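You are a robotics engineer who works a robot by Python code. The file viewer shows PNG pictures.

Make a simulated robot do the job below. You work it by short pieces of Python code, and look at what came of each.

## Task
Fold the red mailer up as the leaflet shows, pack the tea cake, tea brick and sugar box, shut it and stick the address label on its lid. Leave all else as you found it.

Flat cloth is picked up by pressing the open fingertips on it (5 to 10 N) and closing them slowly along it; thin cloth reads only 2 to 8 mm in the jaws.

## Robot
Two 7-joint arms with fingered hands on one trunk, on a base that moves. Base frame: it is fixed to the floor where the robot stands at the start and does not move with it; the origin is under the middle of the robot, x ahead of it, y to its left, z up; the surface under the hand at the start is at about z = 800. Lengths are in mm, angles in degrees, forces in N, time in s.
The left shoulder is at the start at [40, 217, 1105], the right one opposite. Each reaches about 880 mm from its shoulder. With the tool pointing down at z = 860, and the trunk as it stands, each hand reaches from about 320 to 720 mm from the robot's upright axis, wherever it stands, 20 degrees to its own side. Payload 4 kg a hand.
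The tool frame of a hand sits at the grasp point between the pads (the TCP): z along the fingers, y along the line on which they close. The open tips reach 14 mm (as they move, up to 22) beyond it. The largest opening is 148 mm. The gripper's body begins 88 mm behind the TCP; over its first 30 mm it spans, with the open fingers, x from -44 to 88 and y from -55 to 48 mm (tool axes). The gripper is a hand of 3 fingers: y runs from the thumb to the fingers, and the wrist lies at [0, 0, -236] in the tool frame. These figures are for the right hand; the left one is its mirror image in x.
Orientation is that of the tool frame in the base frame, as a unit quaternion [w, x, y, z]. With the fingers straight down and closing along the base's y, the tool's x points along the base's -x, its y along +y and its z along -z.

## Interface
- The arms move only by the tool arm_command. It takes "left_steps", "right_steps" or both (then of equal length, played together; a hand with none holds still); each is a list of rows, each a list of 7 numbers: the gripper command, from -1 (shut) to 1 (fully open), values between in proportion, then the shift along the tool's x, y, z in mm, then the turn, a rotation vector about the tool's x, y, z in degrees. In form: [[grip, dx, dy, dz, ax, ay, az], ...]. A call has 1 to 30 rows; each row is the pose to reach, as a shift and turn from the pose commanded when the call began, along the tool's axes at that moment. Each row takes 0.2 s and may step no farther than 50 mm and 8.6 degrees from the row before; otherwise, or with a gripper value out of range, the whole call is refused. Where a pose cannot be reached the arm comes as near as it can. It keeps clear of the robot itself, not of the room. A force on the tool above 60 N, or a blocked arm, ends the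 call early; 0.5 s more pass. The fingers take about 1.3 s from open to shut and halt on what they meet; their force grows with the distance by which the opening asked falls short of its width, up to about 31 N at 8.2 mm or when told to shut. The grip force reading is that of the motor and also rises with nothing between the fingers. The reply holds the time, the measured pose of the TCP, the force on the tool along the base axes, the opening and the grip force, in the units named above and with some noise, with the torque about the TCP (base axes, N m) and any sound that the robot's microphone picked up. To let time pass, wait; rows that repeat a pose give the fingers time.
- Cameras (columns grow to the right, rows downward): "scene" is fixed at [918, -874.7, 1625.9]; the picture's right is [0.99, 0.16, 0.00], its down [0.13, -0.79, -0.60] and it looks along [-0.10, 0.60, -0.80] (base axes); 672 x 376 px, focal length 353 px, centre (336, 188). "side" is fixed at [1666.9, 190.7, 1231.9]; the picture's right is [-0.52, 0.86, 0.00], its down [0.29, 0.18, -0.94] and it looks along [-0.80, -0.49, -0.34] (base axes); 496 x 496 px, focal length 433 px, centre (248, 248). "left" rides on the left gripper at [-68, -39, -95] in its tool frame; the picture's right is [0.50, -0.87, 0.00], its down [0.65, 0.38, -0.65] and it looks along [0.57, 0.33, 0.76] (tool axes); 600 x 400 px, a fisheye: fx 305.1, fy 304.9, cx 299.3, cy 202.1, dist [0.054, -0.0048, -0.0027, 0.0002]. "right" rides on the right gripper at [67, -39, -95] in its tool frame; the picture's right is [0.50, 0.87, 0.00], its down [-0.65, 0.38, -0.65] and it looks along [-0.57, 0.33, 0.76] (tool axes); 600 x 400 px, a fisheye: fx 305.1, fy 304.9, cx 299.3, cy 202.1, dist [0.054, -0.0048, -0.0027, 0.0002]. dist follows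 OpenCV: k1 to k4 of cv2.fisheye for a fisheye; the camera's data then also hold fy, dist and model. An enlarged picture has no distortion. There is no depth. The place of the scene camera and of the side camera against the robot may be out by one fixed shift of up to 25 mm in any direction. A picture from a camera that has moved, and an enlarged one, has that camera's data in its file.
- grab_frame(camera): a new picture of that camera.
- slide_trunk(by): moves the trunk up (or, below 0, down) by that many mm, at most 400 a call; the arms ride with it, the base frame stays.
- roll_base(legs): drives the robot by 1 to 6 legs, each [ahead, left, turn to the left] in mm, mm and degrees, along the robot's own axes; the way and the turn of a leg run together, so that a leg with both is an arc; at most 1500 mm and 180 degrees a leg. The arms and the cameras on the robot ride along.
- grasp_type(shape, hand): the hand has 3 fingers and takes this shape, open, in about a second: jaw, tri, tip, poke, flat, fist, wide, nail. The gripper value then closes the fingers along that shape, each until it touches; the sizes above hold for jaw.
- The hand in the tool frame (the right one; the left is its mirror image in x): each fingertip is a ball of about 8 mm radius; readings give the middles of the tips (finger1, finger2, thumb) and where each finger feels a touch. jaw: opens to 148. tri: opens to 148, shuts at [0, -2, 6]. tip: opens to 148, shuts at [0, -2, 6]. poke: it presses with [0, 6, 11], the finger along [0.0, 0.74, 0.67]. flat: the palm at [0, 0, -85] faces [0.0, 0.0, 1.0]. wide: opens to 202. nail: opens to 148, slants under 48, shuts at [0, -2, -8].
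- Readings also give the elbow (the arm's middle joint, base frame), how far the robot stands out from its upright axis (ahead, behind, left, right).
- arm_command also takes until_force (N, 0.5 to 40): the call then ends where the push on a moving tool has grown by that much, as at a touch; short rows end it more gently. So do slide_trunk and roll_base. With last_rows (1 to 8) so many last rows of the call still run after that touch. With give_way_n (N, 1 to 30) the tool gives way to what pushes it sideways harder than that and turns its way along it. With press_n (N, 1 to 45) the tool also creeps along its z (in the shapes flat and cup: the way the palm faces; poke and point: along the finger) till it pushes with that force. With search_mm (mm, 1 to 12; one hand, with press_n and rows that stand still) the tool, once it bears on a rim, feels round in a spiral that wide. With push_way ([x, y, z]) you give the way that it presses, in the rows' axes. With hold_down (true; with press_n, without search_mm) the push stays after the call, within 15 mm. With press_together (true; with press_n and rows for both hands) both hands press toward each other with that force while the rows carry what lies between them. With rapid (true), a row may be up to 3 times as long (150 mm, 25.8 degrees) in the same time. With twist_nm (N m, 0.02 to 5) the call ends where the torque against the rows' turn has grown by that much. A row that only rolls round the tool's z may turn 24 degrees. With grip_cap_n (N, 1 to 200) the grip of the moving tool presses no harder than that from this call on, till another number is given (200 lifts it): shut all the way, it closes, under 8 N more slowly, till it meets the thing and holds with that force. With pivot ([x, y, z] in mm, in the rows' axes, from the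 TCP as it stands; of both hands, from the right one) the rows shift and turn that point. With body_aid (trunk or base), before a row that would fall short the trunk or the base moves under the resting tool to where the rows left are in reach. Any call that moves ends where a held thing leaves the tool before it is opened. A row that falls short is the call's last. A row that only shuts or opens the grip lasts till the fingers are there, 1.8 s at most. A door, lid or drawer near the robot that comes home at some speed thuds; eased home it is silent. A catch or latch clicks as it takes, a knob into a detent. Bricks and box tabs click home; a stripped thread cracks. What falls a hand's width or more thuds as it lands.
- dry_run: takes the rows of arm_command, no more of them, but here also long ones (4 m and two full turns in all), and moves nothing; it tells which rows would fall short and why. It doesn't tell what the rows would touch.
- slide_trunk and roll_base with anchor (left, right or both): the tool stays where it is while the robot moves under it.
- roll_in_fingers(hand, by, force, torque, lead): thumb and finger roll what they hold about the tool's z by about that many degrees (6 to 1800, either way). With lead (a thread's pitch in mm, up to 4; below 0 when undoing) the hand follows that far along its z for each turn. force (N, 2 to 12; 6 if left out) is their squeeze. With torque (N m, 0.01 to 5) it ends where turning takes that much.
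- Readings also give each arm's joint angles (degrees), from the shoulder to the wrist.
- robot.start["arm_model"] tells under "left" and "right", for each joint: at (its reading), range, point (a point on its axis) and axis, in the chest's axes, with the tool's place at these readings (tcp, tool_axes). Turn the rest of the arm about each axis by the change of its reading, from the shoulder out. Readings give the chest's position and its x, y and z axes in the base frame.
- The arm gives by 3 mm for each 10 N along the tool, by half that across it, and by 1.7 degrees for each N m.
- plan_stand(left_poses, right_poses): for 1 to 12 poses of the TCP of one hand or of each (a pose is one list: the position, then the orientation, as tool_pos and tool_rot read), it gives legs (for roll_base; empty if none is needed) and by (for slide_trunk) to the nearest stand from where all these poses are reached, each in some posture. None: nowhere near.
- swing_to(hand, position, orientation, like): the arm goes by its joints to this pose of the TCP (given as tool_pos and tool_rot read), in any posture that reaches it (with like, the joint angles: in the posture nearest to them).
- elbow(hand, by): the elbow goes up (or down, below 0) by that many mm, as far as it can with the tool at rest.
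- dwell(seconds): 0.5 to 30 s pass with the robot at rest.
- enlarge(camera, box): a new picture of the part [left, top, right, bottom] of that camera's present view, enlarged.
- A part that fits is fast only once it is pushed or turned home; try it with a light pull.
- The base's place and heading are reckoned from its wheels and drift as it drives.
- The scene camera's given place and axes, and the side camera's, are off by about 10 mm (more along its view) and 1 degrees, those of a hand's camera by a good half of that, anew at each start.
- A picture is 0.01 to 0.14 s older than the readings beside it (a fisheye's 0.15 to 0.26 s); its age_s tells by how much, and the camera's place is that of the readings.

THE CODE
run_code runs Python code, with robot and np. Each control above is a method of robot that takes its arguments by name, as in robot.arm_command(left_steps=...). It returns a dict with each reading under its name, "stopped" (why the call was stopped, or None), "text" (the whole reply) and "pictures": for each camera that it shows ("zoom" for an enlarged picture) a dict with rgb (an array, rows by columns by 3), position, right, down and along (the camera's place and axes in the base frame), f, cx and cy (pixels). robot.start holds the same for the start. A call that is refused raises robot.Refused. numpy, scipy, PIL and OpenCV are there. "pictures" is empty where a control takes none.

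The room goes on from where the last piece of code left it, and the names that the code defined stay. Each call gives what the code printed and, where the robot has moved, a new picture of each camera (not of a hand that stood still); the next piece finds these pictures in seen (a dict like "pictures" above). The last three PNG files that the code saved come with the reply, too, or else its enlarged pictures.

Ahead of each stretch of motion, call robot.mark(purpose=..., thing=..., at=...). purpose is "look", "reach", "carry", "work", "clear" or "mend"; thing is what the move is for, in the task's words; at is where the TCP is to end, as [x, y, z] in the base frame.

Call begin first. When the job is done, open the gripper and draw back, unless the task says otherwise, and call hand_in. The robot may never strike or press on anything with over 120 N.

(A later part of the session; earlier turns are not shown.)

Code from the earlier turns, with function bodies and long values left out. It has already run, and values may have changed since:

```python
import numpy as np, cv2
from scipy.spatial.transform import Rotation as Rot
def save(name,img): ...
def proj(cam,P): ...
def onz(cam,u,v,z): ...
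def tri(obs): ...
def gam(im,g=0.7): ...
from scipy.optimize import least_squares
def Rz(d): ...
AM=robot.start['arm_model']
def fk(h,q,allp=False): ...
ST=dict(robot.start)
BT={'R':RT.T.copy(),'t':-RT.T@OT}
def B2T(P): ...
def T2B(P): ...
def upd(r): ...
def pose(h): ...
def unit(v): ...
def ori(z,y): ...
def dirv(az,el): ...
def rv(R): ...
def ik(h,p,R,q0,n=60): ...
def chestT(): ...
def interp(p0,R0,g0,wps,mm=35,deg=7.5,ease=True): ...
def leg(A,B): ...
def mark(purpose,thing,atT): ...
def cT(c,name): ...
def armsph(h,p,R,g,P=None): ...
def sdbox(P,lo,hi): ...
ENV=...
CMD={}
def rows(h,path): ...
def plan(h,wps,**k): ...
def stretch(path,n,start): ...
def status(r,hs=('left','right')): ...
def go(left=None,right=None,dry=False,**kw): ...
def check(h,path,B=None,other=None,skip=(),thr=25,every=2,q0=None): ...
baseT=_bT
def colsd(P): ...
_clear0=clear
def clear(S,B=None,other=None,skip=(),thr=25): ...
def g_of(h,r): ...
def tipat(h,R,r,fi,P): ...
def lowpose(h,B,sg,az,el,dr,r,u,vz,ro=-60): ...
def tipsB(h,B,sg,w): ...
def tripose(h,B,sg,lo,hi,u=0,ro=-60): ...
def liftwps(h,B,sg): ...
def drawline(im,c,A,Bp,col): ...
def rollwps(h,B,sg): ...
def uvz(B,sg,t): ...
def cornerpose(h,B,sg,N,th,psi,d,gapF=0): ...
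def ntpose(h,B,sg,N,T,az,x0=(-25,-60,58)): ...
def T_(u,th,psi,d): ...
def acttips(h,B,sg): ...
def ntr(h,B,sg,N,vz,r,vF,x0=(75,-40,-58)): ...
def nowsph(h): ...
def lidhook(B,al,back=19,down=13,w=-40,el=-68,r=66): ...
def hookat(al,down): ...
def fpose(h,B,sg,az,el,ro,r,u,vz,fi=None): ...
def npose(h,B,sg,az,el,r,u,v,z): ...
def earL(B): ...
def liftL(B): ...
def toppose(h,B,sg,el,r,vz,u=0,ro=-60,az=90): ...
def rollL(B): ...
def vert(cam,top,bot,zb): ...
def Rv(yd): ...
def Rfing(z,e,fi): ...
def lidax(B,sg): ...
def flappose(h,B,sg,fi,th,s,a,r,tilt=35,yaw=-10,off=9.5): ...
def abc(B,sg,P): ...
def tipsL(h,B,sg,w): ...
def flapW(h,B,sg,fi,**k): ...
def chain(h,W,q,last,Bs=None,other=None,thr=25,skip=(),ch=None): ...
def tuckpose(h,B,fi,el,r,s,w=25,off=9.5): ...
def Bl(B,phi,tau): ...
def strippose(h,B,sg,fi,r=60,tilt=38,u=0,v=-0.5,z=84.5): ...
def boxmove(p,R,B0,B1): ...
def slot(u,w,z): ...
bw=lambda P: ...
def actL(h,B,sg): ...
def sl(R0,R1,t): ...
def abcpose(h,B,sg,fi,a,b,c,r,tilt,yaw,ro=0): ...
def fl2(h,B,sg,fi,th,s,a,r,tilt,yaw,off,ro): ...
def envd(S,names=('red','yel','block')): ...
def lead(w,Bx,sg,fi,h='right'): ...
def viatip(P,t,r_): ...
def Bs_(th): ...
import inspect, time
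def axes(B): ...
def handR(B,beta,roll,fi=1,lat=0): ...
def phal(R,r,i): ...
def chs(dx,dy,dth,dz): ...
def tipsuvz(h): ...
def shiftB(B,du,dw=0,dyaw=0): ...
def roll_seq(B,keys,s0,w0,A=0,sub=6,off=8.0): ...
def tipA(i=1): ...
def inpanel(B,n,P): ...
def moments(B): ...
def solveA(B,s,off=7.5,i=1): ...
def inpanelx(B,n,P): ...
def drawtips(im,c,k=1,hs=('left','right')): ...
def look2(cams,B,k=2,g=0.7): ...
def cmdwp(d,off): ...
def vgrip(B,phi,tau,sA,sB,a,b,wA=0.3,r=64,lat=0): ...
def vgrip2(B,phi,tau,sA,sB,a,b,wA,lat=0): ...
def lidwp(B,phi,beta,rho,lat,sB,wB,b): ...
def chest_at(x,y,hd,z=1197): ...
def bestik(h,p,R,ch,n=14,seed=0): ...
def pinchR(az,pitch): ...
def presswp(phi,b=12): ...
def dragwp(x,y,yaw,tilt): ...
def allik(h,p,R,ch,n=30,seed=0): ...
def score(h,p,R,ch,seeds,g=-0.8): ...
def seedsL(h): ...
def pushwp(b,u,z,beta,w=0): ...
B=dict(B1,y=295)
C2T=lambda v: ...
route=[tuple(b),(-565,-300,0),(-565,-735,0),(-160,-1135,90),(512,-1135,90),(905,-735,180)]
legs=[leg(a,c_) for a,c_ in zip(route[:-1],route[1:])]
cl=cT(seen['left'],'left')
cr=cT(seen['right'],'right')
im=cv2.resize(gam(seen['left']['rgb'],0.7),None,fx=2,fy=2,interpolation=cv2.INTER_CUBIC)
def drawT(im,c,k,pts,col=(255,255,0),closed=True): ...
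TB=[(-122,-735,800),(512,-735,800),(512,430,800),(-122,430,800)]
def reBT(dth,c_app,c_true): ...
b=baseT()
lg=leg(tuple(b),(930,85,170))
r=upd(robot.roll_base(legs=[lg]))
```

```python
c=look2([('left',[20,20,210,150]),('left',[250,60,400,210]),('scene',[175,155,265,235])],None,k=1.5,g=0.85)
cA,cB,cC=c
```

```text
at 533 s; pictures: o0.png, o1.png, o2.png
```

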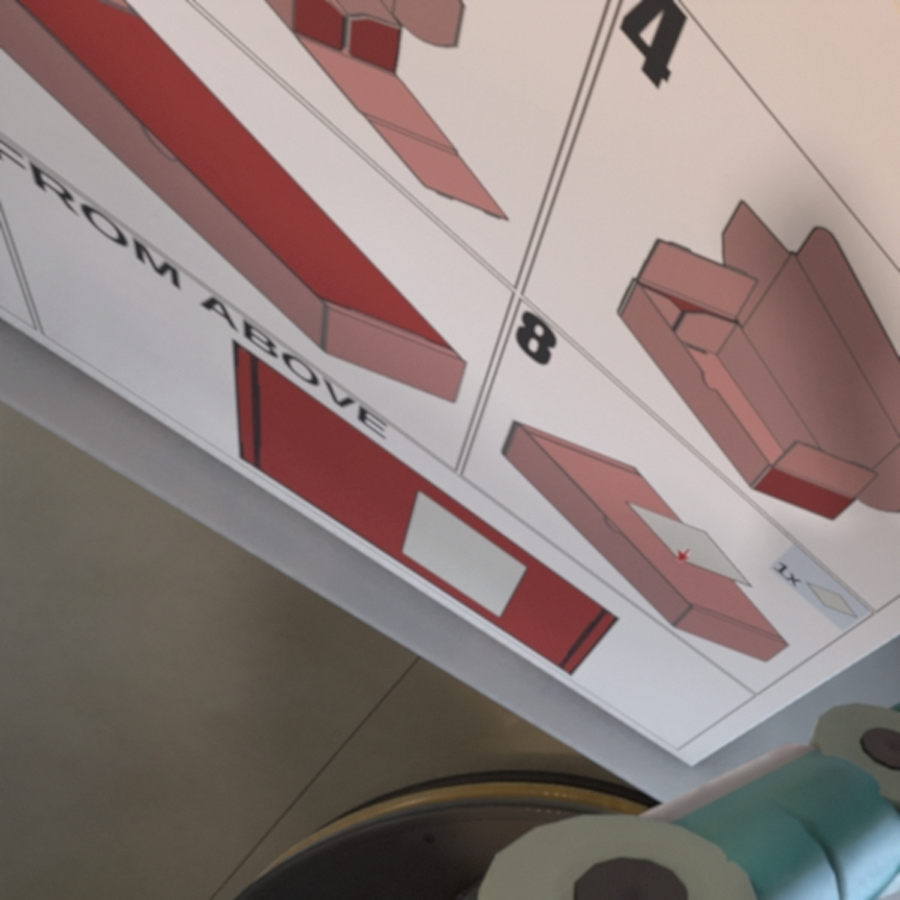

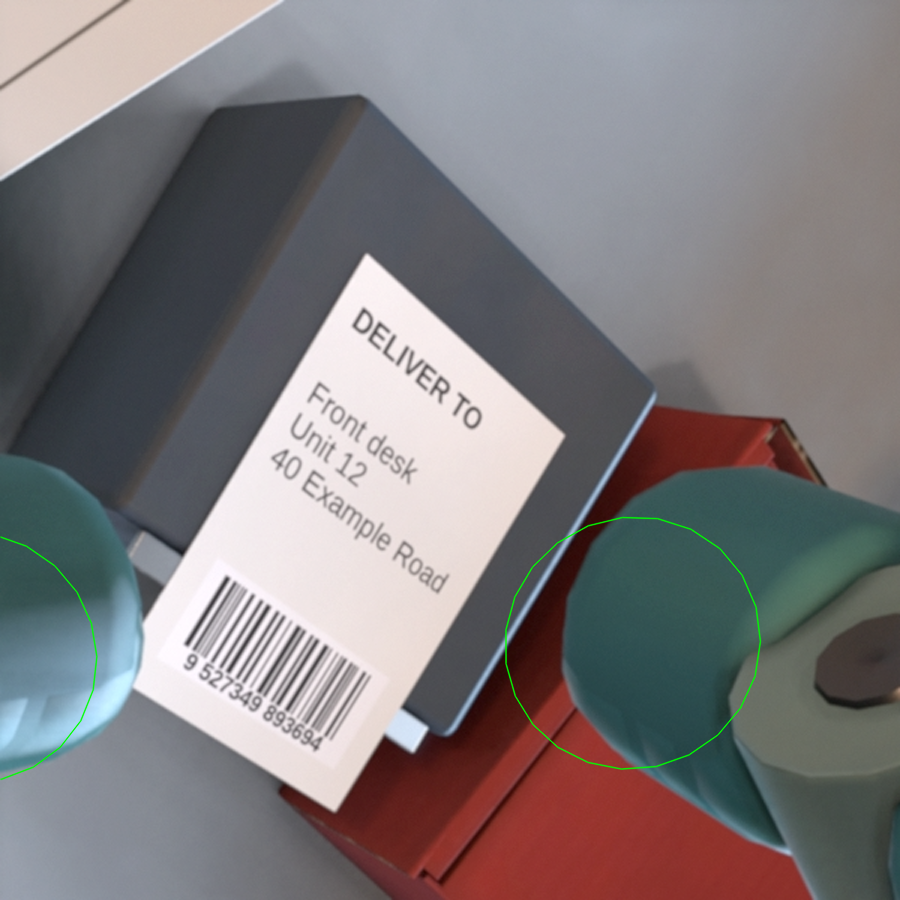

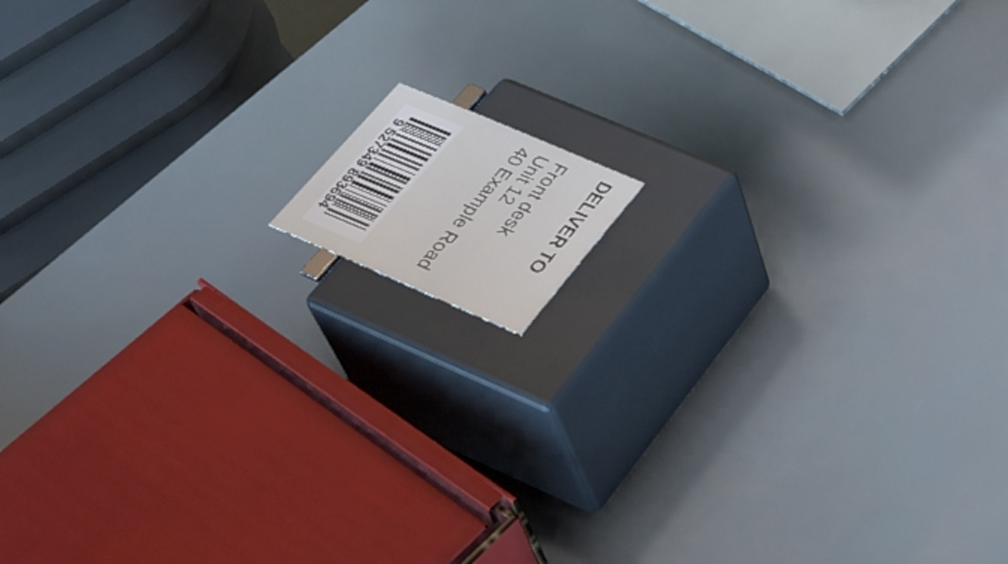

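```python
c=look2([('right',[230,70,370,220]),('side',[240,185,320,250]),('side',[225,60,395,150])],None,k=1.6,g=0.75)
cD,cE,cF=c
```

```text
at 533 s; pictures: o0.png, o1.png, o2.png
```

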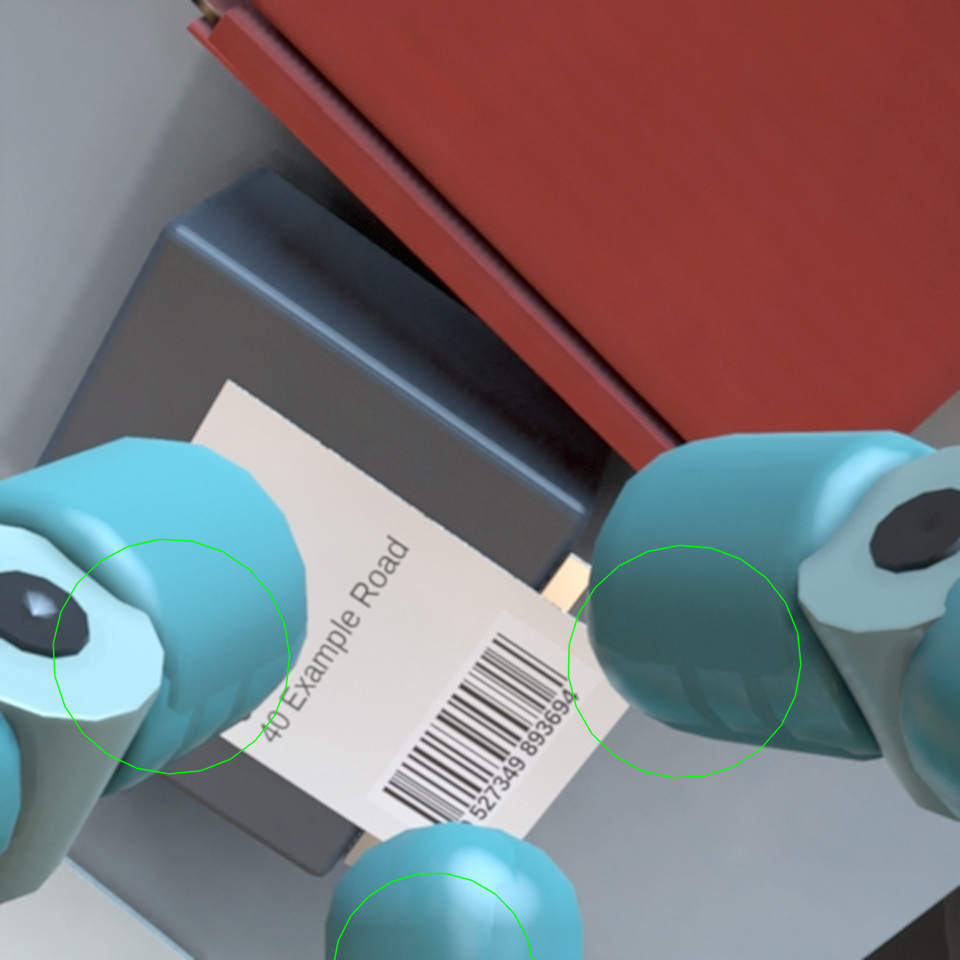

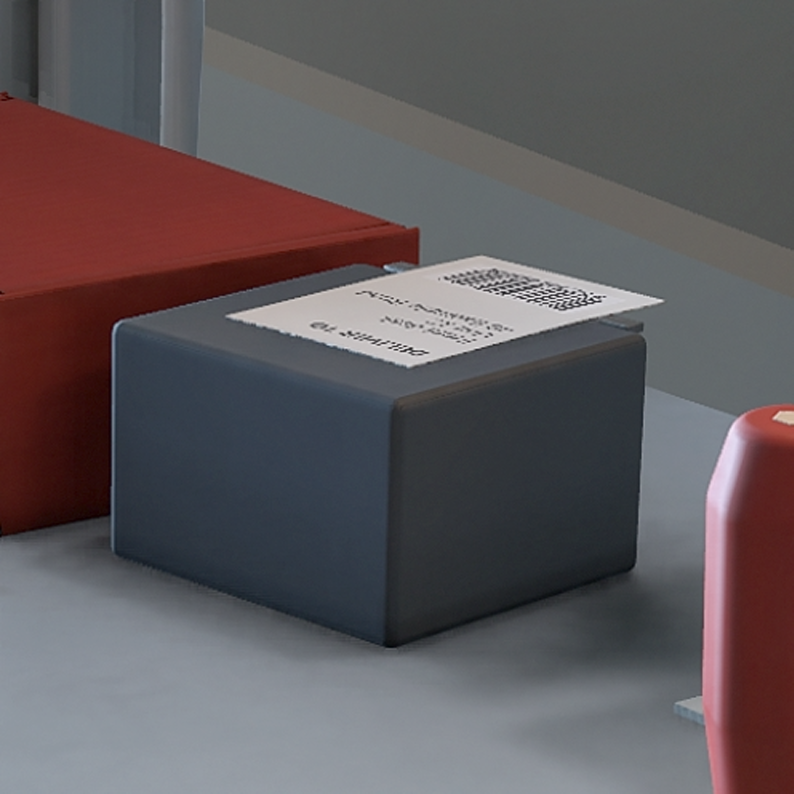

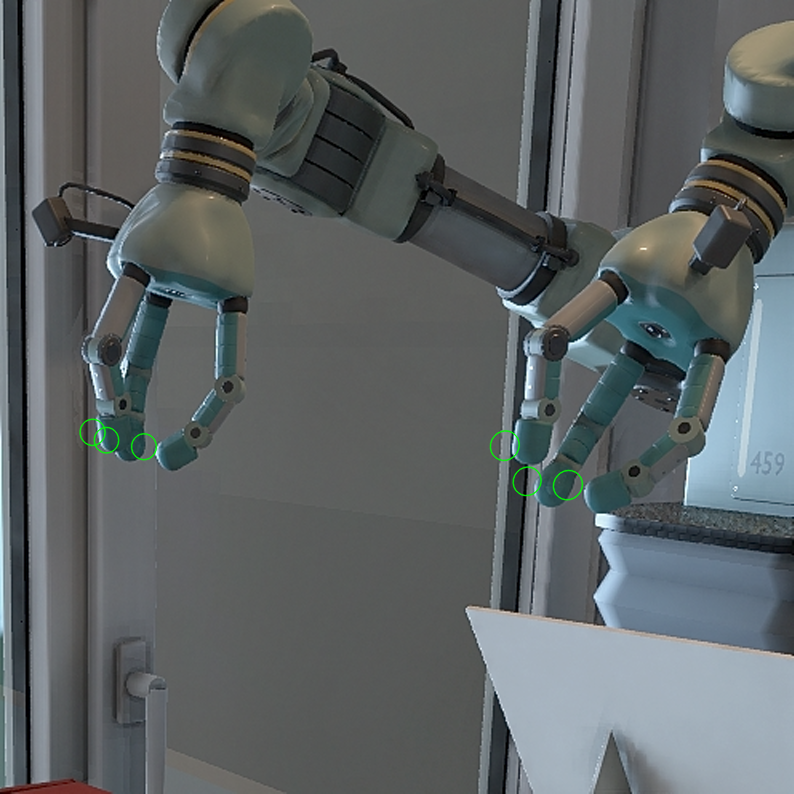

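```python
PT={'nearR':[(cC,400,83,1.5),(cE,664,302,1.6)],
'nearL':[(cC,269,225,1.5),(cE,483,255,1.6),(cB,335,811,1.5)],
'farL':[(cC,523,335,1.5),(cE,225,316,1.6),(cB,565,435,1.5),(cD,229,379,1.6)],
'farR':[(cC,644,183,1.5),(cE,410,367,1.6),(cB,366,253,1.5)],
'bRR':[(cC,201,279,1.5),(cE,418,228,1.6),(cB,418,877,1.5)],
'bFR':[(cC,514,496,1.5),(cB,781,420,1.5),(cD,189,28,1.6)],
'barL':[(cC,302,272,1.5),(cB,416,753,1.5)],
'barR':[(cC,471,84,1.5),(cE,643,324,1.6)],
'dFR0':[(cC,768,287,1.5),(cE,389,647,1.6),(cB,215,108,1.5)],
'dFL0':[(cC,594,511,1.5),(cE,113,553,1.6),(cD,264,168,1.6)]}
for n,o in PT.items():
    f=[(c_,u/k,v/k) for c_,u,v,k in o if c_ is cC or c_ is cE]
    if len(f)==2: P,res=tri(f);print(n,P.round(1),res.round(1))
c0=np.array([350,100,0.])
def movecam(c_,x):
    if c_ is cC or c_ is cE or c_ is cF: return c_
    D=Rz(x[2]);d=dict(c_);d['position']=D@(c_['position']-c0)+c0+[x[0],x[1],x[3]]
    for k in('right','down','along'):d[k]=D@c_[k]
    return d
def f(x,show=False):
    r=[]
    for n,o in PT.items():
        P,res=tri([(movecam(c_,x),u/k,v/k) for c_,u,v,k in o]);r+=list(res)
        if show:print(n,P.round(1),res.round(1))
    r.append(x[3]*0.5)
    return r
s=least_squares(f,[0,-15,0,0]);print(s.x.round(2));f(s.x,True);XR=s.x
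```

```text
nearR [403.1  63.9 874.1] [0.5 0.5]
nearL [393.6 138.6 874. ] [0.1 0.1]
farL [280.5 122.6 874.9] [0. 0.]
farR [291.5  48.1 874.9] [0.3 0.3]
bRR [392.9 170.  876.6] [0.2 0.2]
barR [380.8  48.7 873.8] [0.1 0.1]
dFR0 [267.9  25.6 800.9] [0.2 0.2]
dFL0 [252.7 139.8 801.4] [0.6 0.6]
[  4.4 -26.   -0.6  -0. ]
nearR [403.1  63.9 874.1] [0.5 0.5]
nearL [393.3 138.4 874.2] [0.3 0.2 0.3]
farL [281.1 123.1 874.6] [0.7 0.2 1.2 1.8]
farR [291.   47.7 875.1] [0.7 0.2 0.7]
bRR [392.3 170.4 877.3] [0.3 0.9 1. ]
bFR [232.9 174.1 879.5] [0.4 2.7 2.8]
barL [367.  147.1 874.8] [0.3 0.3]
barR [380.8  48.7 873.8] [0.1 0.1]
dFR0 [267.4  24.4 800.8] [1.2 0.6 1.5]
dFL0 [253.6 140.2 800.8] [0.9 0.9 0.9]
at 533 s; pictures: none, as the robot has not moved
```

```python
D=Rz(XR[2]);BT['t']=D@(BT['t']-c0)+c0+[XR[0],XR[1],0];BT['R']=D@BT['R'];CMD.clear();print(baseT(),chestT()[0])
LN=np.array([398.2,101.2,874.3]);LD=dirv(188,0)
ENV['leaflet2']=([300,-476,800],[495,-58,1064])
RP=pinchR(188,8)
PRE=LN-LD*55+[0,0,22]
ch=chestT();q0=np.array(ST['left_joint angles'],float)
sols=allik('left',PRE,RP,ch,n=40)
sols=sorted(sols,key=lambda x:(x[1][5]>0,x[2][3][2]))
def jpath(h,qa,qb,n=16,g=-0.6,thr=90,show=True):
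    cp,cR=chestT();worst=(999,'')
    for t in np.linspace(0,1,n):
        q=qa+(qb-qa)*t;p,R,P,_=fk(h,q,True);p=cR@p+cp;R=cR@R;P=P@cR.T+cp;S=armsph(h,p,R,g,P)
        if show:print('%.2f'%t,p.round(),(R[:,2]*100).round(),'elb',P[3].round(),_clear0(S,B,nowsph('right'),('leaflet','shelves'),thr))
for m,q,P in sols[::2]:print(round(m),q.round(),P[3].round())
qa=[x for x in sols if x[1][5]<0];qa=min(qa,key=lambda x:abs(x[1][0]-32))[1]
print('to',qa.round());jpath('left',q0,qa)
```

```text
[ 924.2   66.4 -189.4] [ 922.4   64.1 1201.6]
23 [   9.   -0.  -57.  109.  -39.  -98. -146.] [ 782. -106.  844.]
0 [ -12.  -23.  -29.  109.  -71.  -51. -172.] [919.   2. 873.]
0 [ -12.  -23.  -29.  109.  -71.  -51. -172.] [919.   2. 873.]
31 [  28.    8.  -79.  109.   -7. -133. -115.] [ 673. -134.  882.]
9 [  39.    9.  -91.  109.   21. -155.  -88.] [ 621. -131.  918.]
0 [  42.    8.  -95.  109.   32. -164.  -77.] [ 609. -128.  928.]
28 [ 20.   5. -70. 109.  79. 118. -29.] [ 716. -128.  862.]
0 [-12. -23. -29. 109.  82.  50. -19.] [920.   3. 873.]
16 [ 36.   9. -88. 109.  71. 148. -37.] [ 635. -133.  907.]
5 [ 40.   9. -93. 109.  67. 159. -42.] [ 616. -129.  922.]
3 [ 41.   8. -94. 109.  65. 161. -44.] [ 612. -129.  925.]
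0 [ 42.   8. -95. 109.  64. 164. -46.] [ 609. -128.  928.]
to [  30.    8.  -81.  109.   -3. -135. -112.]
0.00 [ 432.  -54. 1139.] [-57.  11. -81.] elb [ 612. -349. 1389.] leaflet2/tip2:55
0.07 [ 455.   11. 1105.] [-41.  31. -85.] elb [ 586. -332. 1370.] leaflet2/f2:43
0.13 [ 487.   74. 1083.] [-23.  50. -83.] elb [ 561. -315. 1346.] leaflet2/f2:66
0.20 [ 522.  132. 1076.] [ -5.  67. -74.] elb [ 540. -297. 1319.] 
0.27 [ 553.  182. 1085.] [ 10.  81. -58.] elb [ 522. -280. 1287.] other:f2/cam:87
0.33 [ 572.  223. 1105.] [ 19.  91. -36.] elb [ 509. -264. 1252.] other:f2/cam:84
0.40 [ 577.  254. 1131.] [ 19.  97. -12.] elb [ 501. -248. 1214.] leaflet2/fore:71 other:body/cam:85
0.47 [ 564.  273. 1154.] [12. 99. 11.] elb [ 497. -232. 1174.] leaflet2/fore:44 other:body/cam:78
0.53 [ 537.  280. 1168.] [-4. 95. 30.] elb [ 499. -217. 1133.] leaflet2/elbow:7 other:f2/cam:75
0.60 [ 501.  276. 1166.] [-25.  87.  42.] elb [ 507. -203. 1092.] leaflet2/elbow:-31 other:f2/cam:73
0.67 [ 463.  262. 1147.] [-47.  75.  45.] elb [ 521. -190. 1051.] leaflet2/elbow:-36 other:f1/tip2:80
0.73 [ 431.  239. 1110.] [-69.  60.  41.] elb [ 540. -177. 1012.] leaflet2/elbow:-17 other:f2/tip2:67
0.80 [ 411.  209. 1060.] [-85.  42.  30.] elb [ 564. -165.  976.] leaflet2/elbow:7 other:f2/tipT:77
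0.87 [ 409.  176. 1003.] [-96.  23.  15.] elb [ 594. -154.  942.] leaflet2/elbow:37 lid/f1:86 rear/f1:86 stripp/f1:89 dustp/f1:89 sidep/f1:90
0.93 [423. 141. 946.] [-100.    4.   -0.] elb [ 628. -144.  912.] sidep/f1:49 stripp/f1:49 disp/tip1:50 rear/f1:50 earRp/f1:52 lid/f1:53 innerp/f1:54 dustp/f1:54 leaflet2/elbow:71 table/f1:88
1.00 [453. 109. 896.] [-98. -14. -14.] elb [ 665. -134.  887.] table/f1:40 disp/tipT:57 sidep/tipT:64 stripp/tipT:64 rear/tipT:66 earRp/tipT:67 innerp/tipT:71 lid/tipT:71 dustp/tipT:72
at 533 s; pictures: none, as the robot has not moved
```

```python
cs_=cT(seen['scene'],'scene');cd_=cT(seen['side'],'side')
print(tri([(cs_,237,93),(cd_,326,150)]),onz(cs_,221,143,800).round(),onz(cs_,268,170,800).round())
cp,cR=chestT()
def qpose(h,q):
    p,R=fk(h,q);return cR@p+cp,cR@R
pm,Rm=pose('left');pf,Rf=qpose('left',q0);print((pm-pf).round(1),rv(Rf.T@Rm).round(1))
path=[qpose('left',q0+(qa-q0)*t)+(g_of('left',25),) for t in np.linspace(0,1,31)[1:]]
r=robot.dry_run(left_steps=rows('left',path));print(r['text'])
```

```text
(array([ 345.5,  -59.4, 1063.6]), array([1., 1.])) [499. -65. 800.] [304. -63. 800.]
[-4.5  2.5 -3.1] [-0.3 -0.   0.2]
left hand would fall short: row 20, 21, 22, 23, 24, 25, 26, 27, 28, 29, 30 (row 20: the arm would meet the robot's body; short by 6.0 mm and 2.0 degrees; another posture of the arm reaches the last pose; with body_aid the robot looks for a place from which the rows are in reach)
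left fingertips at the last pose, as now bent (base frame): [[429.0, -314.0, 907.0], [419.0, -332.0, 870.0], [417.0, -355.0, 907.0]]
at 533 s; pictures: scene, side
```

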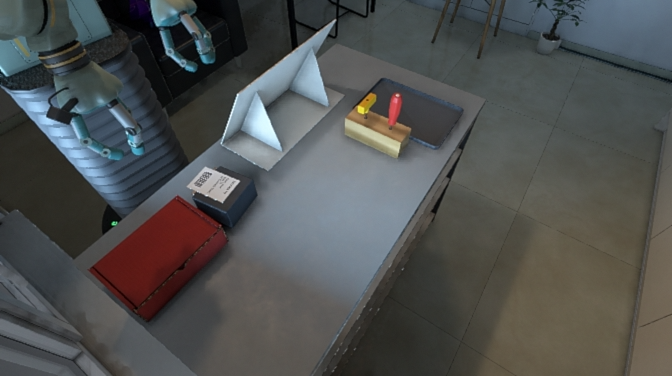

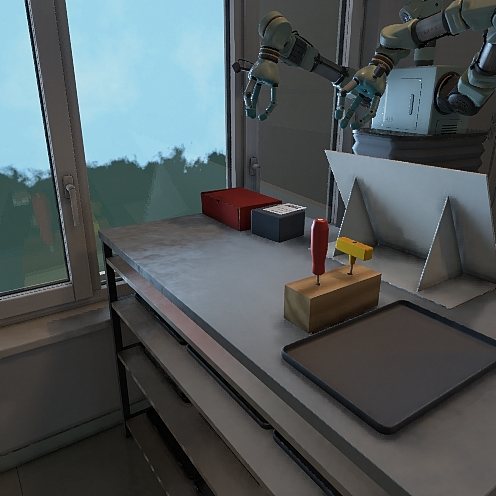

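```python
ENV.pop('leaflet2',None)
def leafd(P):
    # slanted sheet from (499,800) to (345,1064) plus its stand behind, Y in [-480,-58]
    a=np.array([499,800.]);b=np.array([345,1064.]);n=np.array([264,154.])/np.hypot(264,154)
    Q=P[:,[0,2]];t=np.clip((Q-a)@(b-a)/((b-a)@(b-a)),0,1);d=np.linalg.norm(Q-(a+t[:,None]*(b-a)),axis=1)
    inside=((Q-a)@n<0)&(Q[:,0]>300)&(Q[:,1]<1064);d=np.where(inside,0,d)
    dy=np.maximum(np.maximum(P[:,1]+58,-480-P[:,1]),0);return np.hypot(d,dy)
def cold(P,st,zc):
    Q=(P-[st[0],st[1],0])@Rz(st[2]);return sdbox(Q,[-150,-140,0],[207,140,zc-95])
def score2(h,p,R,st,zc,seeds,g=-0.6):
    cp,cR=chest_at(*st,z=zc);rg=np.array(AM[h]['range']);best=(-99,np.zeros(7),np.zeros((7,3)),'')
    for s in seeds:
        q,e=ik(h,cR.T@(p-cp),cR.T@R,s,n=45)
        if e>1: continue
        P=fk(h,q,True)[2]@cR.T+cp;m=min(np.minimum(q-rg[:,0],rg[:,1]-q).min(),abs(q[5])-15)
        S=armsph(h,p,R,g,P);S=S[np.isin(S[:,4],(5,7,8))]
        dd={n:(sdbox(S[:,:3],*ENV[n])-S[:,3]).min() for n in('table','wall')};dd['leaf']=(leafd(S[:,:3])-S[:,3]).min();dd['col']=(cold(S[:,:3],st,zc)-S[:,3]).min()
        n=min(dd,key=dd.get);sc=min(m,dd[n]/2)
        if sc>best[0]:best=(sc,q,P,'%s%.0f m%.0f'%(n,dd[n],m))
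    return best
print(score2('left',PRE,RP,tuple(baseT()),1201,seedsL('left')))
res=[];RP=pinchR(188,10)
for X in(950,985,1020):
  for Y in(66,110,150):
    for hd in(160,170,180):
      for zc in(1120,1201):
        st=(X,Y,hd)
        a=score2('left',LN-LD*35+[0,0,12],RP,st,zc,seedsL('left'))
        b=score2('left',np.array([364,276,903.]),pinchR(179,18),st,zc,seedsL('left'))
        R=ori(dirv(195,-62),dirv(195+90,0))
        c_=score2('right',np.array([275,276,890.]),R,st,zc,[np.array([100,15,-110,80,-110,80,0.]),np.array([80,10,-90,60,-110,60,0.])])
        res.append((min(a[0],b[0],c_[0]),st,zc,a,b,c_))
res.sort(key=lambda x:-x[0])
for r_ in res[:8]:
    print(round(r_[0]),r_[1:3]);[print('    ',x[1].round(),x[2][3].round(),x[3]) for x in r_[3:]]
```

```text
(np.float64(-3.0331983214064167), array([  33.7,    8.4,  -85.1,  108.8,    5.7, -143.1, -103. ]), array([[ 863.6,  -75.6, 1201.3],
       [ 852.1, -144.8, 1201.2],
       [ 790.2, -150.5, 1111. ],
       [ 646.2, -133.8,  898.1],
       [ 647.4,  -40.3,  891.6],
       [ 683.9,  141.3,  929.1],
       [ 629.9,  133.7,  921.4]]), 'col-6 m21')
22 ((1020, 110, 170), 1120)
     [  38.   15.  -64.  112.    2. -119. -130.] [ 705. -125.  845.] col65 m32
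     [  66.   -1.  -83.   79.   28. -107. -119.] [622.  -5. 977.] col108 m22
     [  88.   -0.  -92.   27. -110.   70.   73.] [ 656.  359. 1109.] wall84 m23
18 ((1020, 150, 170), 1120)
     [  49.   25.  -79.  117.   20. -131. -109.] [ 663. -140.  901.] col88 m27
     [  65.    5.  -83.   88.   29. -110. -118.] [616.  -6. 971.] col122 m28
     [  88.   -5.  -92.   23. -110.   70.   75.] [ 655.  365. 1109.] wall78 m18
15 ((985, 66, 160), 1120)
     [  30.   14.  -58.  118.   -1. -130. -130.] [ 671. -118.  816.] col33 m26
     [  73.    4.  -93.   86.   46. -125.  -97.] [ 550.   -3. 1009.] leaf97 m27
     [  88.   -8.  -91.   23. -107.   70.   66.] [ 661.  327. 1109.] wall116 m15
15 ((985, 110, 170), 1201)
     [  42.   18.  -85.  106.   11. -130. -102.] [ 657. -141.  940.] col56 m34
     [  59.   -2.  -89.   77.   21. -107. -112.] [ 612.   -4. 1013.] col83 m21
     [  77.    9.  -83.   48. -129.   68.   88.] [ 638.  413. 1127.] wall30 m32
15 ((985, 66, 170), 1120)
     [  46.   10.  -77.  110.   18. -140. -110.] [ 643. -134.  870.] col65 m24
     [  64.   -8.  -82.   76.   27. -112. -117.] [607.  -7. 968.] col91 m15
     [  85.   15.  -84.   52. -124.   75.   83.] [ 642.  406. 1095.] wall37 m38
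14 ((1020, 66, 170), 1120)
     [  50.   12.  -78.  105.   19. -133. -110.] [ 659. -139.  892.] col89 m31
     [  68.   -9.  -85.   68.   27. -103. -119.] [634.  -3. 989.] col99 m14
     [  88.    4.  -92.   27. -107.   70.   69.] [ 659.  339. 1109.] wall104 m25
13 ((985, 66, 170), 1201)
     [  43.   11.  -85.  100.   11. -130. -103.] [ 657. -141.  937.] col56 m34
     [  60.  -10.  -90.   66.   20. -103. -112.] [ 624.   -1. 1024.] col75 m13
     [  77.   13.  -82.   48. -126.   68.   83.] [ 645.  394. 1128.] wall49 m36
12 ((985, 110, 160), 1120)
     [  28.   20.  -56.  124.    1. -130. -130.] [ 672. -118.  817.] col35 m20
     [  71.   11.  -92.   96.   47. -130.  -95.] [ 539.   -2. 1002.] leaf85 m34
     [  88.  -11.  -91.   23. -109.   70.   71.] [ 658.  347. 1109.] wall96 m12
at 533 s; pictures: none, as the robot has not moved
```

```python
b=baseT();lg=leg(tuple(b),(990,100,170));print(lg)
mark('reach','address label',LN-LD*35)
r=upd(robot.roll_base(legs=[lg]));CMD.clear();status(r);print(baseT())
cp,cR=chestT();q0=np.array(ST['left_joint angles'],float)
RP=pinchR(188,10);PRE=LN-LD*45+[0,0,22]
sc=score2('left',PRE,RP,tuple(baseT()),cp[2],seedsL('left'));print(sc[1].round(),sc[3]);qa=sc[1]
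for t in np.linspace(0,1,11):
    q=q0+(qa-q0)*t;p,R,P,_=fk('left',q,True);p=cR@p+cp;R=cR@R;P=P@cR.T+cp;S=armsph('left',p,R,-0.55,P)
    print('%.1f'%t,p.round(),(R[:,2]*100).round(),'q6 %.0f'%q[5],'elb',P[3].round(),'leaf %.0f'%(leafd(S[:,:3])-S[:,3]).min(),clear(S,B,nowsph('right'),('leaflet','shelves'),90))
c=look2([('scene',[60,0,300,320]),('side',[225,60,420,260])],B,k=1.6)
```

```text
[-59.2, -44.2, -0.57]
t=535.2 stopped: None [] {}
  left p [ 490.9  -13.1 1134.4] z [-56.  11. -82.] F [-0.4  0.2  0.1] M [0.01, 0.02, -0.02] w 33.6 gf 0.0 q [ 136.   45. -118.  133. -123.   82.   63.] elb [ 677. -309. 1390.]
  right p [ 391.   261.5 1142.6] z [-25.   5. -97.] F [ 0.8 -0.1 -0.3] M [0.03, 0.01, -0.02] w 24.2 gf 0.0 q [ 114.   13. -100.   70. -112.  104.    4.] elb [ 670.  429. 1342.]
[ 992.2  102.4 -189.9]
[  42.   16.  -84.  107.   11. -133. -104.] col55 m31
0.0 [ 495.  -14. 1136.] [-57.  12. -82.] q6 82 elb [ 672. -311. 1387.] leaf 150 
0.1 [ 533.   76. 1095.] [-32.  41. -85.] q6 60 elb [ 639. -290. 1360.] leaf 186 
0.2 [ 578.  160. 1086.] [ -6.  67. -74.] q6 39 elb [ 610. -269. 1325.] leaf 218 
0.3 [ 609.  228. 1108.] [ 11.  87. -48.] q6 17 elb [ 587. -249. 1284.] leaf 246 other:f2/cam:80
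0.4 [ 608.  275. 1145.] [ 12.  98. -15.] q6 -4 elb [ 571. -230. 1238.] leaf 223 other:f2/cam:63
0.5 [ 572.  296. 1174.] [-4. 99. 15.] q6 -25 elb [ 563. -211. 1187.] leaf 188 other:f2/cam:48
0.6 [ 512.  290. 1173.] [-33.  89.  33.] q6 -47 elb [ 564. -194. 1134.] leaf 163 other:f2/cam:48
0.7 [ 451.  261. 1133.] [-64.  69.  34.] q6 -68 elb [ 575. -178. 1081.] leaf 145 other:f2/tip2:13
0.8 [ 413.  214. 1060.] [-88.  42.  20.] q6 -90 elb [ 595. -164. 1029.] leaf 137 other:tip2/tipT:40
0.9 [411. 159. 975.] [-99.  13.   0.] q6 -111 elb [ 625. -151.  980.] leaf 137 sidep/f1:64 stripp/f1:64 rear/f1:64 lid/f1:64 dustp/f1:65 innerp/f1:66 earRp/f1:67 disp/f1:73
1.0 [443. 107. 896.] [-98. -14. -17.] q6 -133 elb [ 663. -139.  936.] leaf 126 table/f1:41 disp/tipT:48 sidep/tipT:57 stripp/tipT:58 rear/tipT:60 earRp/tipT:61 innerp/tipT:64 lid/tipT:65 dustp/tipT:66 column/fore:64
at 535 s; pictures: scene, right, left, side, o0.png, o1.png
```

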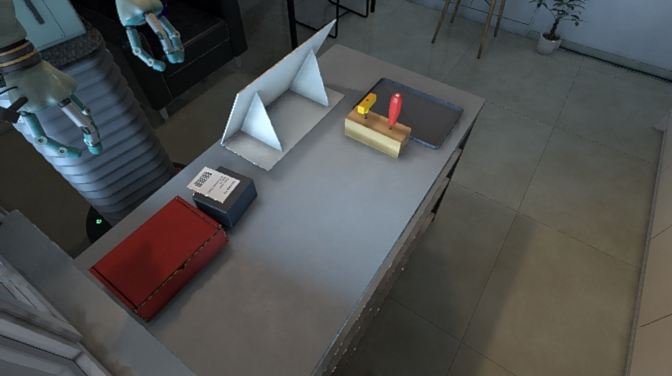

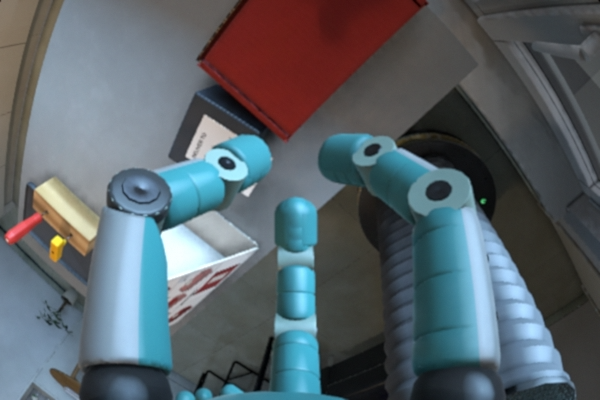

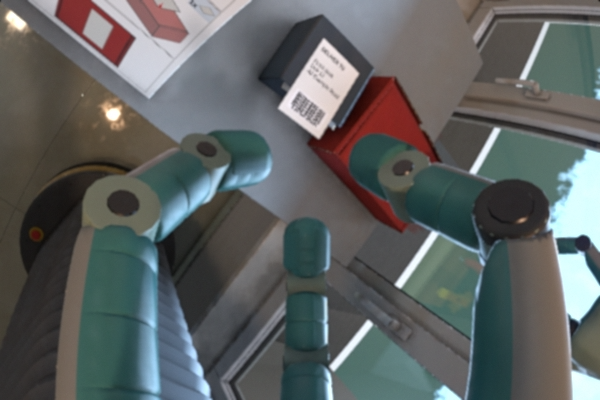

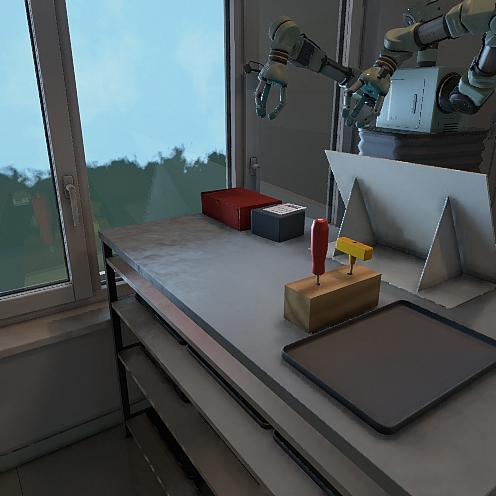

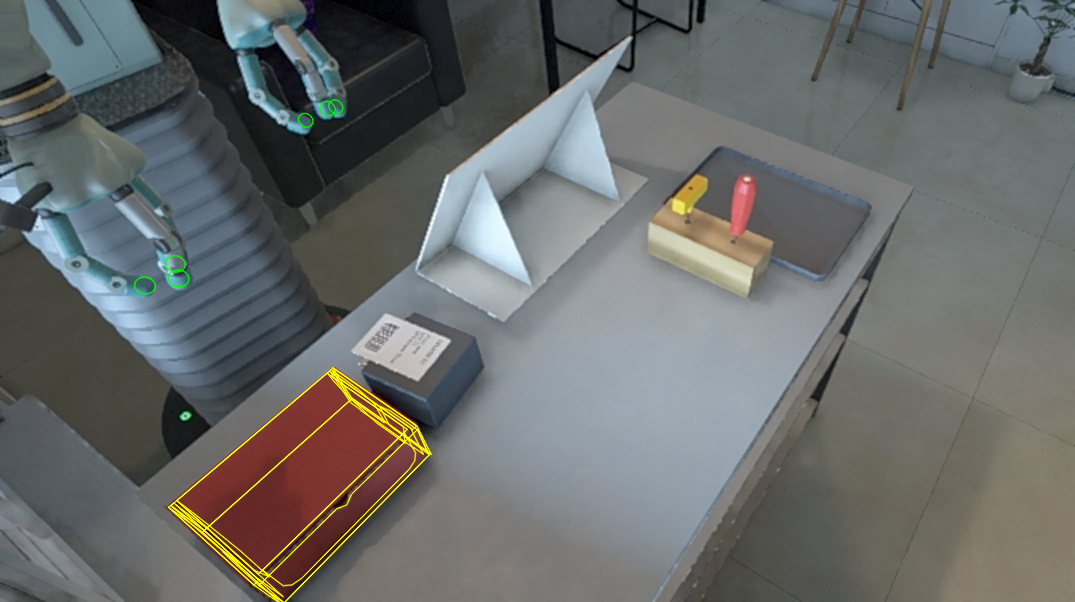

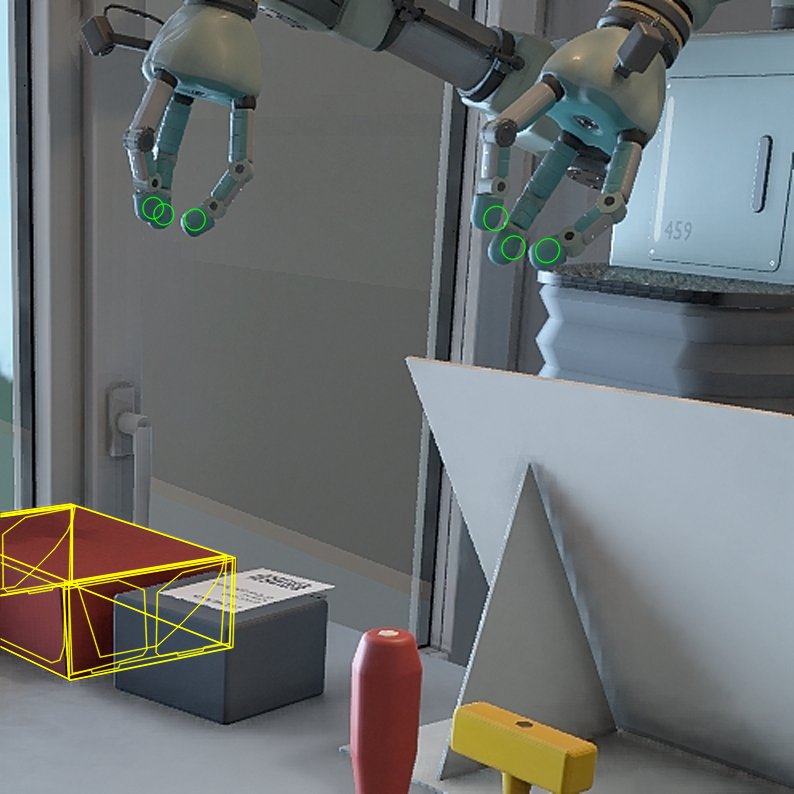

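```python
SRn=nowsph('right')
def evalswing(qb,n=11):
    pts=[];dm=999
    for t in np.linspace(0,1,n):
        q=q0+(qb-q0)*t;p,R,P,_=fk('left',q,True);p=cR@p+cp;R=cR@R;P=P@cR.T+cp;S=armsph('left',p,R,-0.55,P)[::2];pts.append(p)
        D=np.linalg.norm(S[:,None,:3]-SRn[None,::2,:3],axis=2)-S[:,None,3]-SRn[None,::2,3]
        dm=min(dm,D.min(),(leafd(S[:,:3])-S[:,3]).min(),(colsd(S[:,:3])-S[:,3]).min()+30)
    pts=np.array(pts);e=unit(pts[-1]-pts[0]);dv=pts-pts[0];dev=np.linalg.norm(dv-np.outer(np.clip(dv@e,0,np.linalg.norm(dv[-1])),e),axis=1).max()
    L=np.linalg.norm(np.diff(pts,axis=0),axis=1).sum()+np.linalg.norm(pts[-1]-PRE)
    return dm,dev,min(pts[0,2],pts[-1,2])-pts[:,2].min(),L,pts[-1],R
rs=np.random.RandomState(1);cand=[]
for i in range(500):
    qb=qa+np.array([rs.uniform(0,45),rs.uniform(-5,35),rs.uniform(-25,20),rs.uniform(-15,25),rs.uniform(-60,10),rs.uniform(0,80),rs.uniform(0,60)])
    dm,dev,sink,L,pe,Re=evalswing(qb,9)
    if dm>60 and dev<185 and sink<40 and pe[2]>1000: cand.append((L+1.5*np.linalg.norm(rv(Re.T@RP)),dm,dev,qb,pe,Re))
cand.sort(key=lambda x:x[0]);print(len(cand))
for x in cand[:6]:print(round(x[0]),round(x[1]),round(x[2]),x[3].round(),x[4].round(),(x[5][:,2]*100).round(),round(np.linalg.norm(rv(x[5].T@RP))))
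```

```text
6
727 84 183 [  59.   34. -107.  119.  -34.  -99.  -77.] [ 470.  125. 1019.] [-82.  44.  35.] 54
844 90 163 [ 49.  19. -90. 108. -38. -74. -92.] [ 474.  261. 1014.] [-76.  58.  28.] 60
923 97 149 [  84.   22. -106.  122.    6.  -60.  -48.] [ 512.  304. 1043.] [-49.  85. -19.] 91
925 65 163 [  74.   15. -100.  110.   -5.  -73.  -97.] [ 458.  323. 1049.] [-69.  72.   1.] 58
1088 98 141 [ 61.  13. -85. 119. -12. -57. -68.] [ 558.  363. 1104.] [-47.  87.  15.] 99
1100 72 170 [ 69.  20. -80. 125.  16. -59. -70.] [ 536.  327. 1126.] [-45.  89.  -4.] 99
at 535 s; pictures: none, as the robot has not moved
```

```python
for qb in([59,34,-107,119,-34,-99,-77],[59,33,-104,119,-24,-100,-80],[59,34,-104,120,-20,-98,-82],[58,35,-104,120,-26,-102,-84]):
    x=evalswing(np.array(qb,float),15);print(qb,np.round(x[:4]),x[4].round(),(x[5][:,2]*100).round(),round(np.linalg.norm(rv(x[5].T@RP))))
qb=np.array([59,34,-105,120,-27,-98,-80.]);x=evalswing(qb,15);print(np.round(x[:4]));pe,Re=x[4],x[5]
g25=g_of('left',25)
pa=interp(pe,Re,g25,[(PRE+[12,2,35],sl(Re,RP,0.8),g25),(PRE,RP,g25)],mm=25,deg=7)
o=check('left',pa,B,SRn,('leaflet','shelves'),70,2,q0=qb)
def swing(h,p,R,like):
    qt=Rot.from_matrix(BT['R'].T@R).as_quat();r=upd(robot.swing_to(hand=h,position=[float(v) for v in T2B(p)],orientation=[float(qt[3])]+[float(v) for v in qt[:3]],like=[float(v) for v in like]));CMD.pop(h,None);status(r,(h,));return r
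if x[0]>60 and x[1]<195:
    mark('reach','address label',PRE)
    r=swing('left',pe,Re,qb)
```

```text
[59, 34, -107, 119, -34, -99, -77] [ 79. 185.   0. 654.] [ 469.  127. 1023.] [-82.  45.  35.] 54
[59, 33, -104, 119, -24, -100, -80] [ 66. 213.   0. 681.] [ 448.  125. 1009.] [-89.  39.  24.] 47
[59, 34, -104, 120, -20, -98, -82] [ 71. 220.   0. 670.] [445. 121. 990.] [-90.  40.  16.] 44
[58, 35, -104, 120, -26, -102, -84] [ 68. 217.   0. 682.] [ 450.  105. 1013.] [-89.  36.  28.] 45
[ 75. 203.   0. 667.]
0 [ 457.  124. 1006.] [  58.   33. -104.  121.  -23. -100.  -83.] elb [ 620. -237. 1024.]   column/wrist:63
2 [457. 118. 986.] [  54.   30.  -98.  123.  -10. -110.  -93.] elb [ 627. -219. 1002.]   column/wrist:46
4 [456. 113. 959.] [  49.   26.  -92.  121.    0. -120.  -99.] elb [ 639. -194.  974.]   column/wrist:40
6 [454. 109. 927.] [  44.   20.  -86.  115.    7. -129. -103.] elb [ 656. -162.  946.]  disp/tip1:62 table/f1:69 column/wrist:46
8 [443. 107. 896.] [  42.   16.  -83.  107.   11. -132. -105.] elb [ 665. -140.  934.]  table/f1:41 disp/tipT:48 sidep/tipT:57 stripp/tipT:58 rear/tipT:59 earRp/tipT:61 innerp/tipT:64 lid/tipT:65 dustp/tipT:66 column/fore:63
at 535 s; pictures: none, as the robot has not moved
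```

```python
qb=np.array([59,33,-107,118,-35,-97,-77.]);x=evalswing(qb,15);print(np.round(x[:4]),x[4]);pe,Re=x[4],x[5]
if x[0]>60 and x[1]<195:
    mark('reach','address label',PRE)
    r=swing('left',pe,Re,qb)
    pa=plan('left',[(PRE+[12,4,40],sl(Re,RP,0.8),g25),(PRE,RP,g25)],mm=25,deg=7)
    o=check('left',pa,B,SRn,('leaflet','shelves'),60,2);go(left=pa,dry=True)
```

```text
[ 82. 178.   0. 648.] [ 470.7  138.4 1019.7]
Traceback (most recent call last):
  File "code294", line 4, in <module>
    r=swing('left',pe,Re,qb)
  File "code293", line 8, in swing
    qt=Rot.from_matrix(BT['R'].T@R).as_quat();r=upd(robot.swing_to(hand=h,position=[float(v) for v in T2B(p)],orientation=[float(qt[3])]+[float(v) for v in qt[:3]],like=[float(v) for v in like]));CMD.pop(h,None);status(r,(h,));return r
                                                    ~~~~~~~~~~~~~~^^^^^^^^^^^^^^^^^^^^^^^^^^^^^^^^^^^^^^^^^^^^^^^^^^^^^^^^^^^^^^^^^^^^^^^^^^^^^^^^^^^^^^^^^^^^^^^^^^^^^^^^^^^^^^^^^^^^^^^^^^^^^^^^
Refused: it found no way there; nothing moved
at 535 s; pictures: scene, side
```

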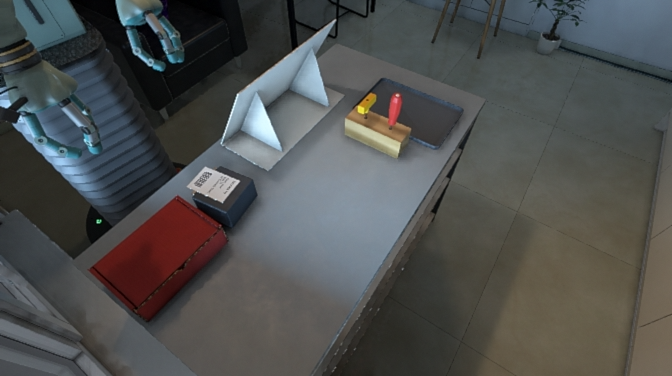

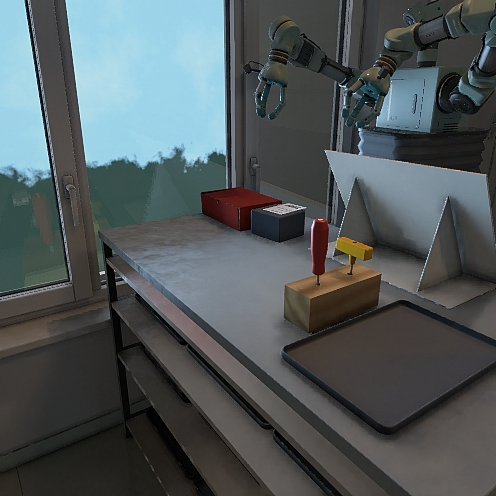

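```python
def jrows(qa_,qb_,n): return [qpose('left',qa_+(qb_-qa_)*t)+(g25,) for t in np.linspace(0,1,n+1)[1:]]
path=jrows(q0,qb,20)
pa=interp(pe,Re,g25,[(PRE+[12,4,40],sl(Re,RP,0.8),g25),(PRE,RP,g25)],mm=25,deg=7)
r=robot.dry_run(left_steps=rows('left',path+pa[:10]));print(r['text'])
for t in np.linspace(0,1,11):
    q=q0+(qb-q0)*t;p,R,P,_=fk('left',q,True);print(q.round(),'tcp',p.round(),'wrist',P[5].round(),'elb',P[3].round())
print(robot.plan_stand(left_poses=[[float(v) for v in T2B(PRE)]+[float(v) for v in np.roll(Rot.from_matrix(BT['R'].T@RP).as_quat(),1)]])['text'])
```

```text
left hand would fall short: row 20, 21, 22, 23, 24, 25, 26, 27, 28, 29, 30 (row 20: the arm would meet the robot's body; short by 32.0 mm and 13.0 degrees; another posture of the arm reaches the last pose; with body_aid the robot looks for a place from which the rows are in reach)
left fingertips at the last pose, as now bent (base frame): [[437.0, -317.0, 908.0], [426.0, -334.0, 872.0], [426.0, -358.0, 908.0]]
[ 136.   45. -118.  133. -123.   82.   63.] tcp [465. 197. -61.] wrist [328. 200. 130.] elb [238. 458. 189.]
[ 128.   44. -117.  132. -114.   64.   49.] tcp [ 453.  129. -104.] wrist [348. 193.  97.] elb [265. 452. 164.]
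[ 120.   43. -116.  130. -105.   46.   35.] tcp [ 431.   64. -129.] wrist [363. 186.  61.] elb [289. 445. 135.]
[ 113.   41. -115.  129.  -96.   28.   21.] tcp [ 410.    7. -134.] wrist [374. 180.  22.] elb [309. 439. 102.]
[ 105.   40. -114.  127.  -88.   10.    7.] tcp [ 399.  -37. -124.] wrist [381. 172. -18.] elb [324. 433.  67.]
[  97.   39. -113.  126.  -79.   -8.   -7.] tcp [ 404.  -65. -106.] wrist [382. 165. -59.] elb [335. 426.  29.]
[  90.   38. -112.  124.  -70.  -26.  -21.] tcp [424. -73. -92.] wrist [ 378.  158. -101.] elb [341. 420. -11.]
[  82.   37. -110.  123.  -61.  -43.  -35.] tcp [455. -62. -89.] wrist [ 369.  150. -143.] elb [341. 413. -52.]
[  74.   35. -109.  121.  -53.  -61.  -49.] tcp [ 486.  -35. -104.] wrist [ 354.  143. -184.] elb [335. 406. -93.]
[  67.   34. -108.  120.  -44.  -79.  -63.] tcp [ 509.    4. -135.] wrist [ 335.  135. -224.] elb [ 324.  399. -133.]
[  59.   33. -107.  118.  -35.  -97.  -77.] tcp [ 516.   51. -177.] wrist [ 310.  128. -261.] elb [ 307.  392. -172.]
legs: []
by: 0.0
at 535 s; pictures: scene, side
```

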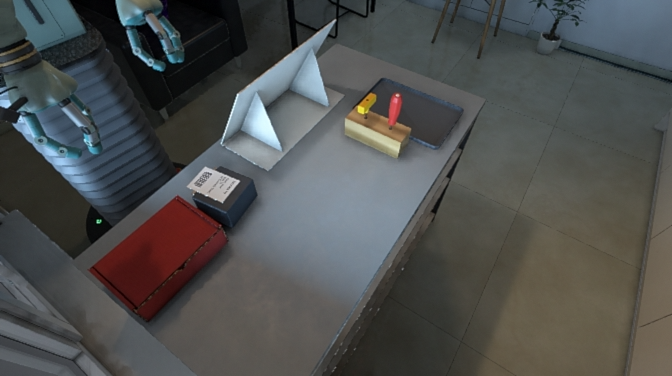

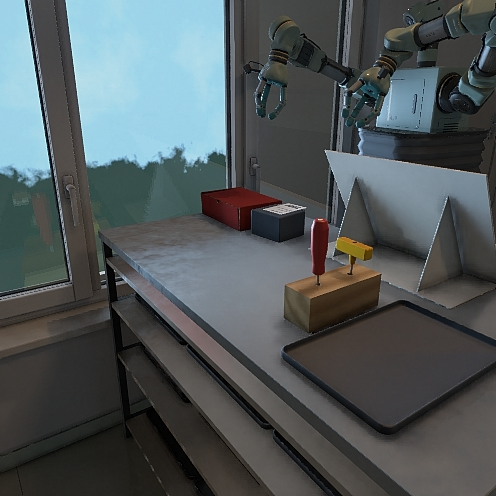

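```python
def wr(p,R): return (cR.T@(p-R[:,2]*236-cp)).round()
def tryp(t,wps,n1=14,mm=30,deg=8):
    qm=q0+(qb-q0)*t;path=jrows(q0,qm,n1);pa=interp(*path[-1],wps,mm=mm,deg=deg,ease=False)
    if len(pa)>30-n1: pa=stretch(pa,30-n1,path[-1])
    r=robot.dry_run(left_steps=rows('left',path+pa));s=r['text'].split('\n')[0];print(t,len(path),len(pa),s[:260])
    import re
    m_=re.search(r'\(row (\d+)',s)
    if m_: 
        w=(path+pa)[int(m_.group(1))-1];print('    at',w[0].round(),(w[1][:,2]*100).round(),'wrist',wr(w[0],w[1]))
    return path+pa
for pitch,back in((10,45),(10,30),(20,30),(10,-6),(25,30)):
    R_=pinchR(188,pitch);P_=LN-LD*back+[0,0,15];print('pitch',pitch,'back',back,wr(P_,R_))
    tryp(0.7,[(np.array([415,150,1000.]),sl(qpose('left',q0+(qb-q0)*0.7)[1],R_,0.7),g25),(P_,R_,g25)])
```

```text
pitch 10 back 45 [ 318.   14. -268.]
0.7 14 13 left hand would fall short: row 19, 20, 21, 22, 23, 24, 25, 26, 27 (row 19: joint 5 at its end (1 is at the shoulder); short by 21.0 mm and 7.0 degrees; another posture of the arm reaches the last pose; with body_aid the robot looks for a place from which the 
    at [ 441.  189. 1064.] [-68.  73.  -9.] wrist [ 366.  147. -113.]
pitch 10 back 30 [ 332.   19. -268.]
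0.7 14 13 left hand would fall short: row 19, 20, 21, 22, 23, 24, 25, 26, 27 (row 19: joint 5 at its end (1 is at the shoulder); short by 23.0 mm and 8.0 degrees; another posture of the arm reaches the last pose; with body_aid the robot looks for a place from which the 
    at [ 444.  190. 1064.] [-68.  73.  -9.] wrist [ 364.  146. -113.]
pitch 20 back 30 [ 342.   22. -228.]
0.7 14 13 every row is in reach
pitch 10 back -6 [ 366.   30. -268.]
0.7 14 13 every row is in reach
pitch 25 back 30 [ 349.   25. -209.]
0.7 14 13 every row is in reach
at 535 s; pictures: scene, side
```

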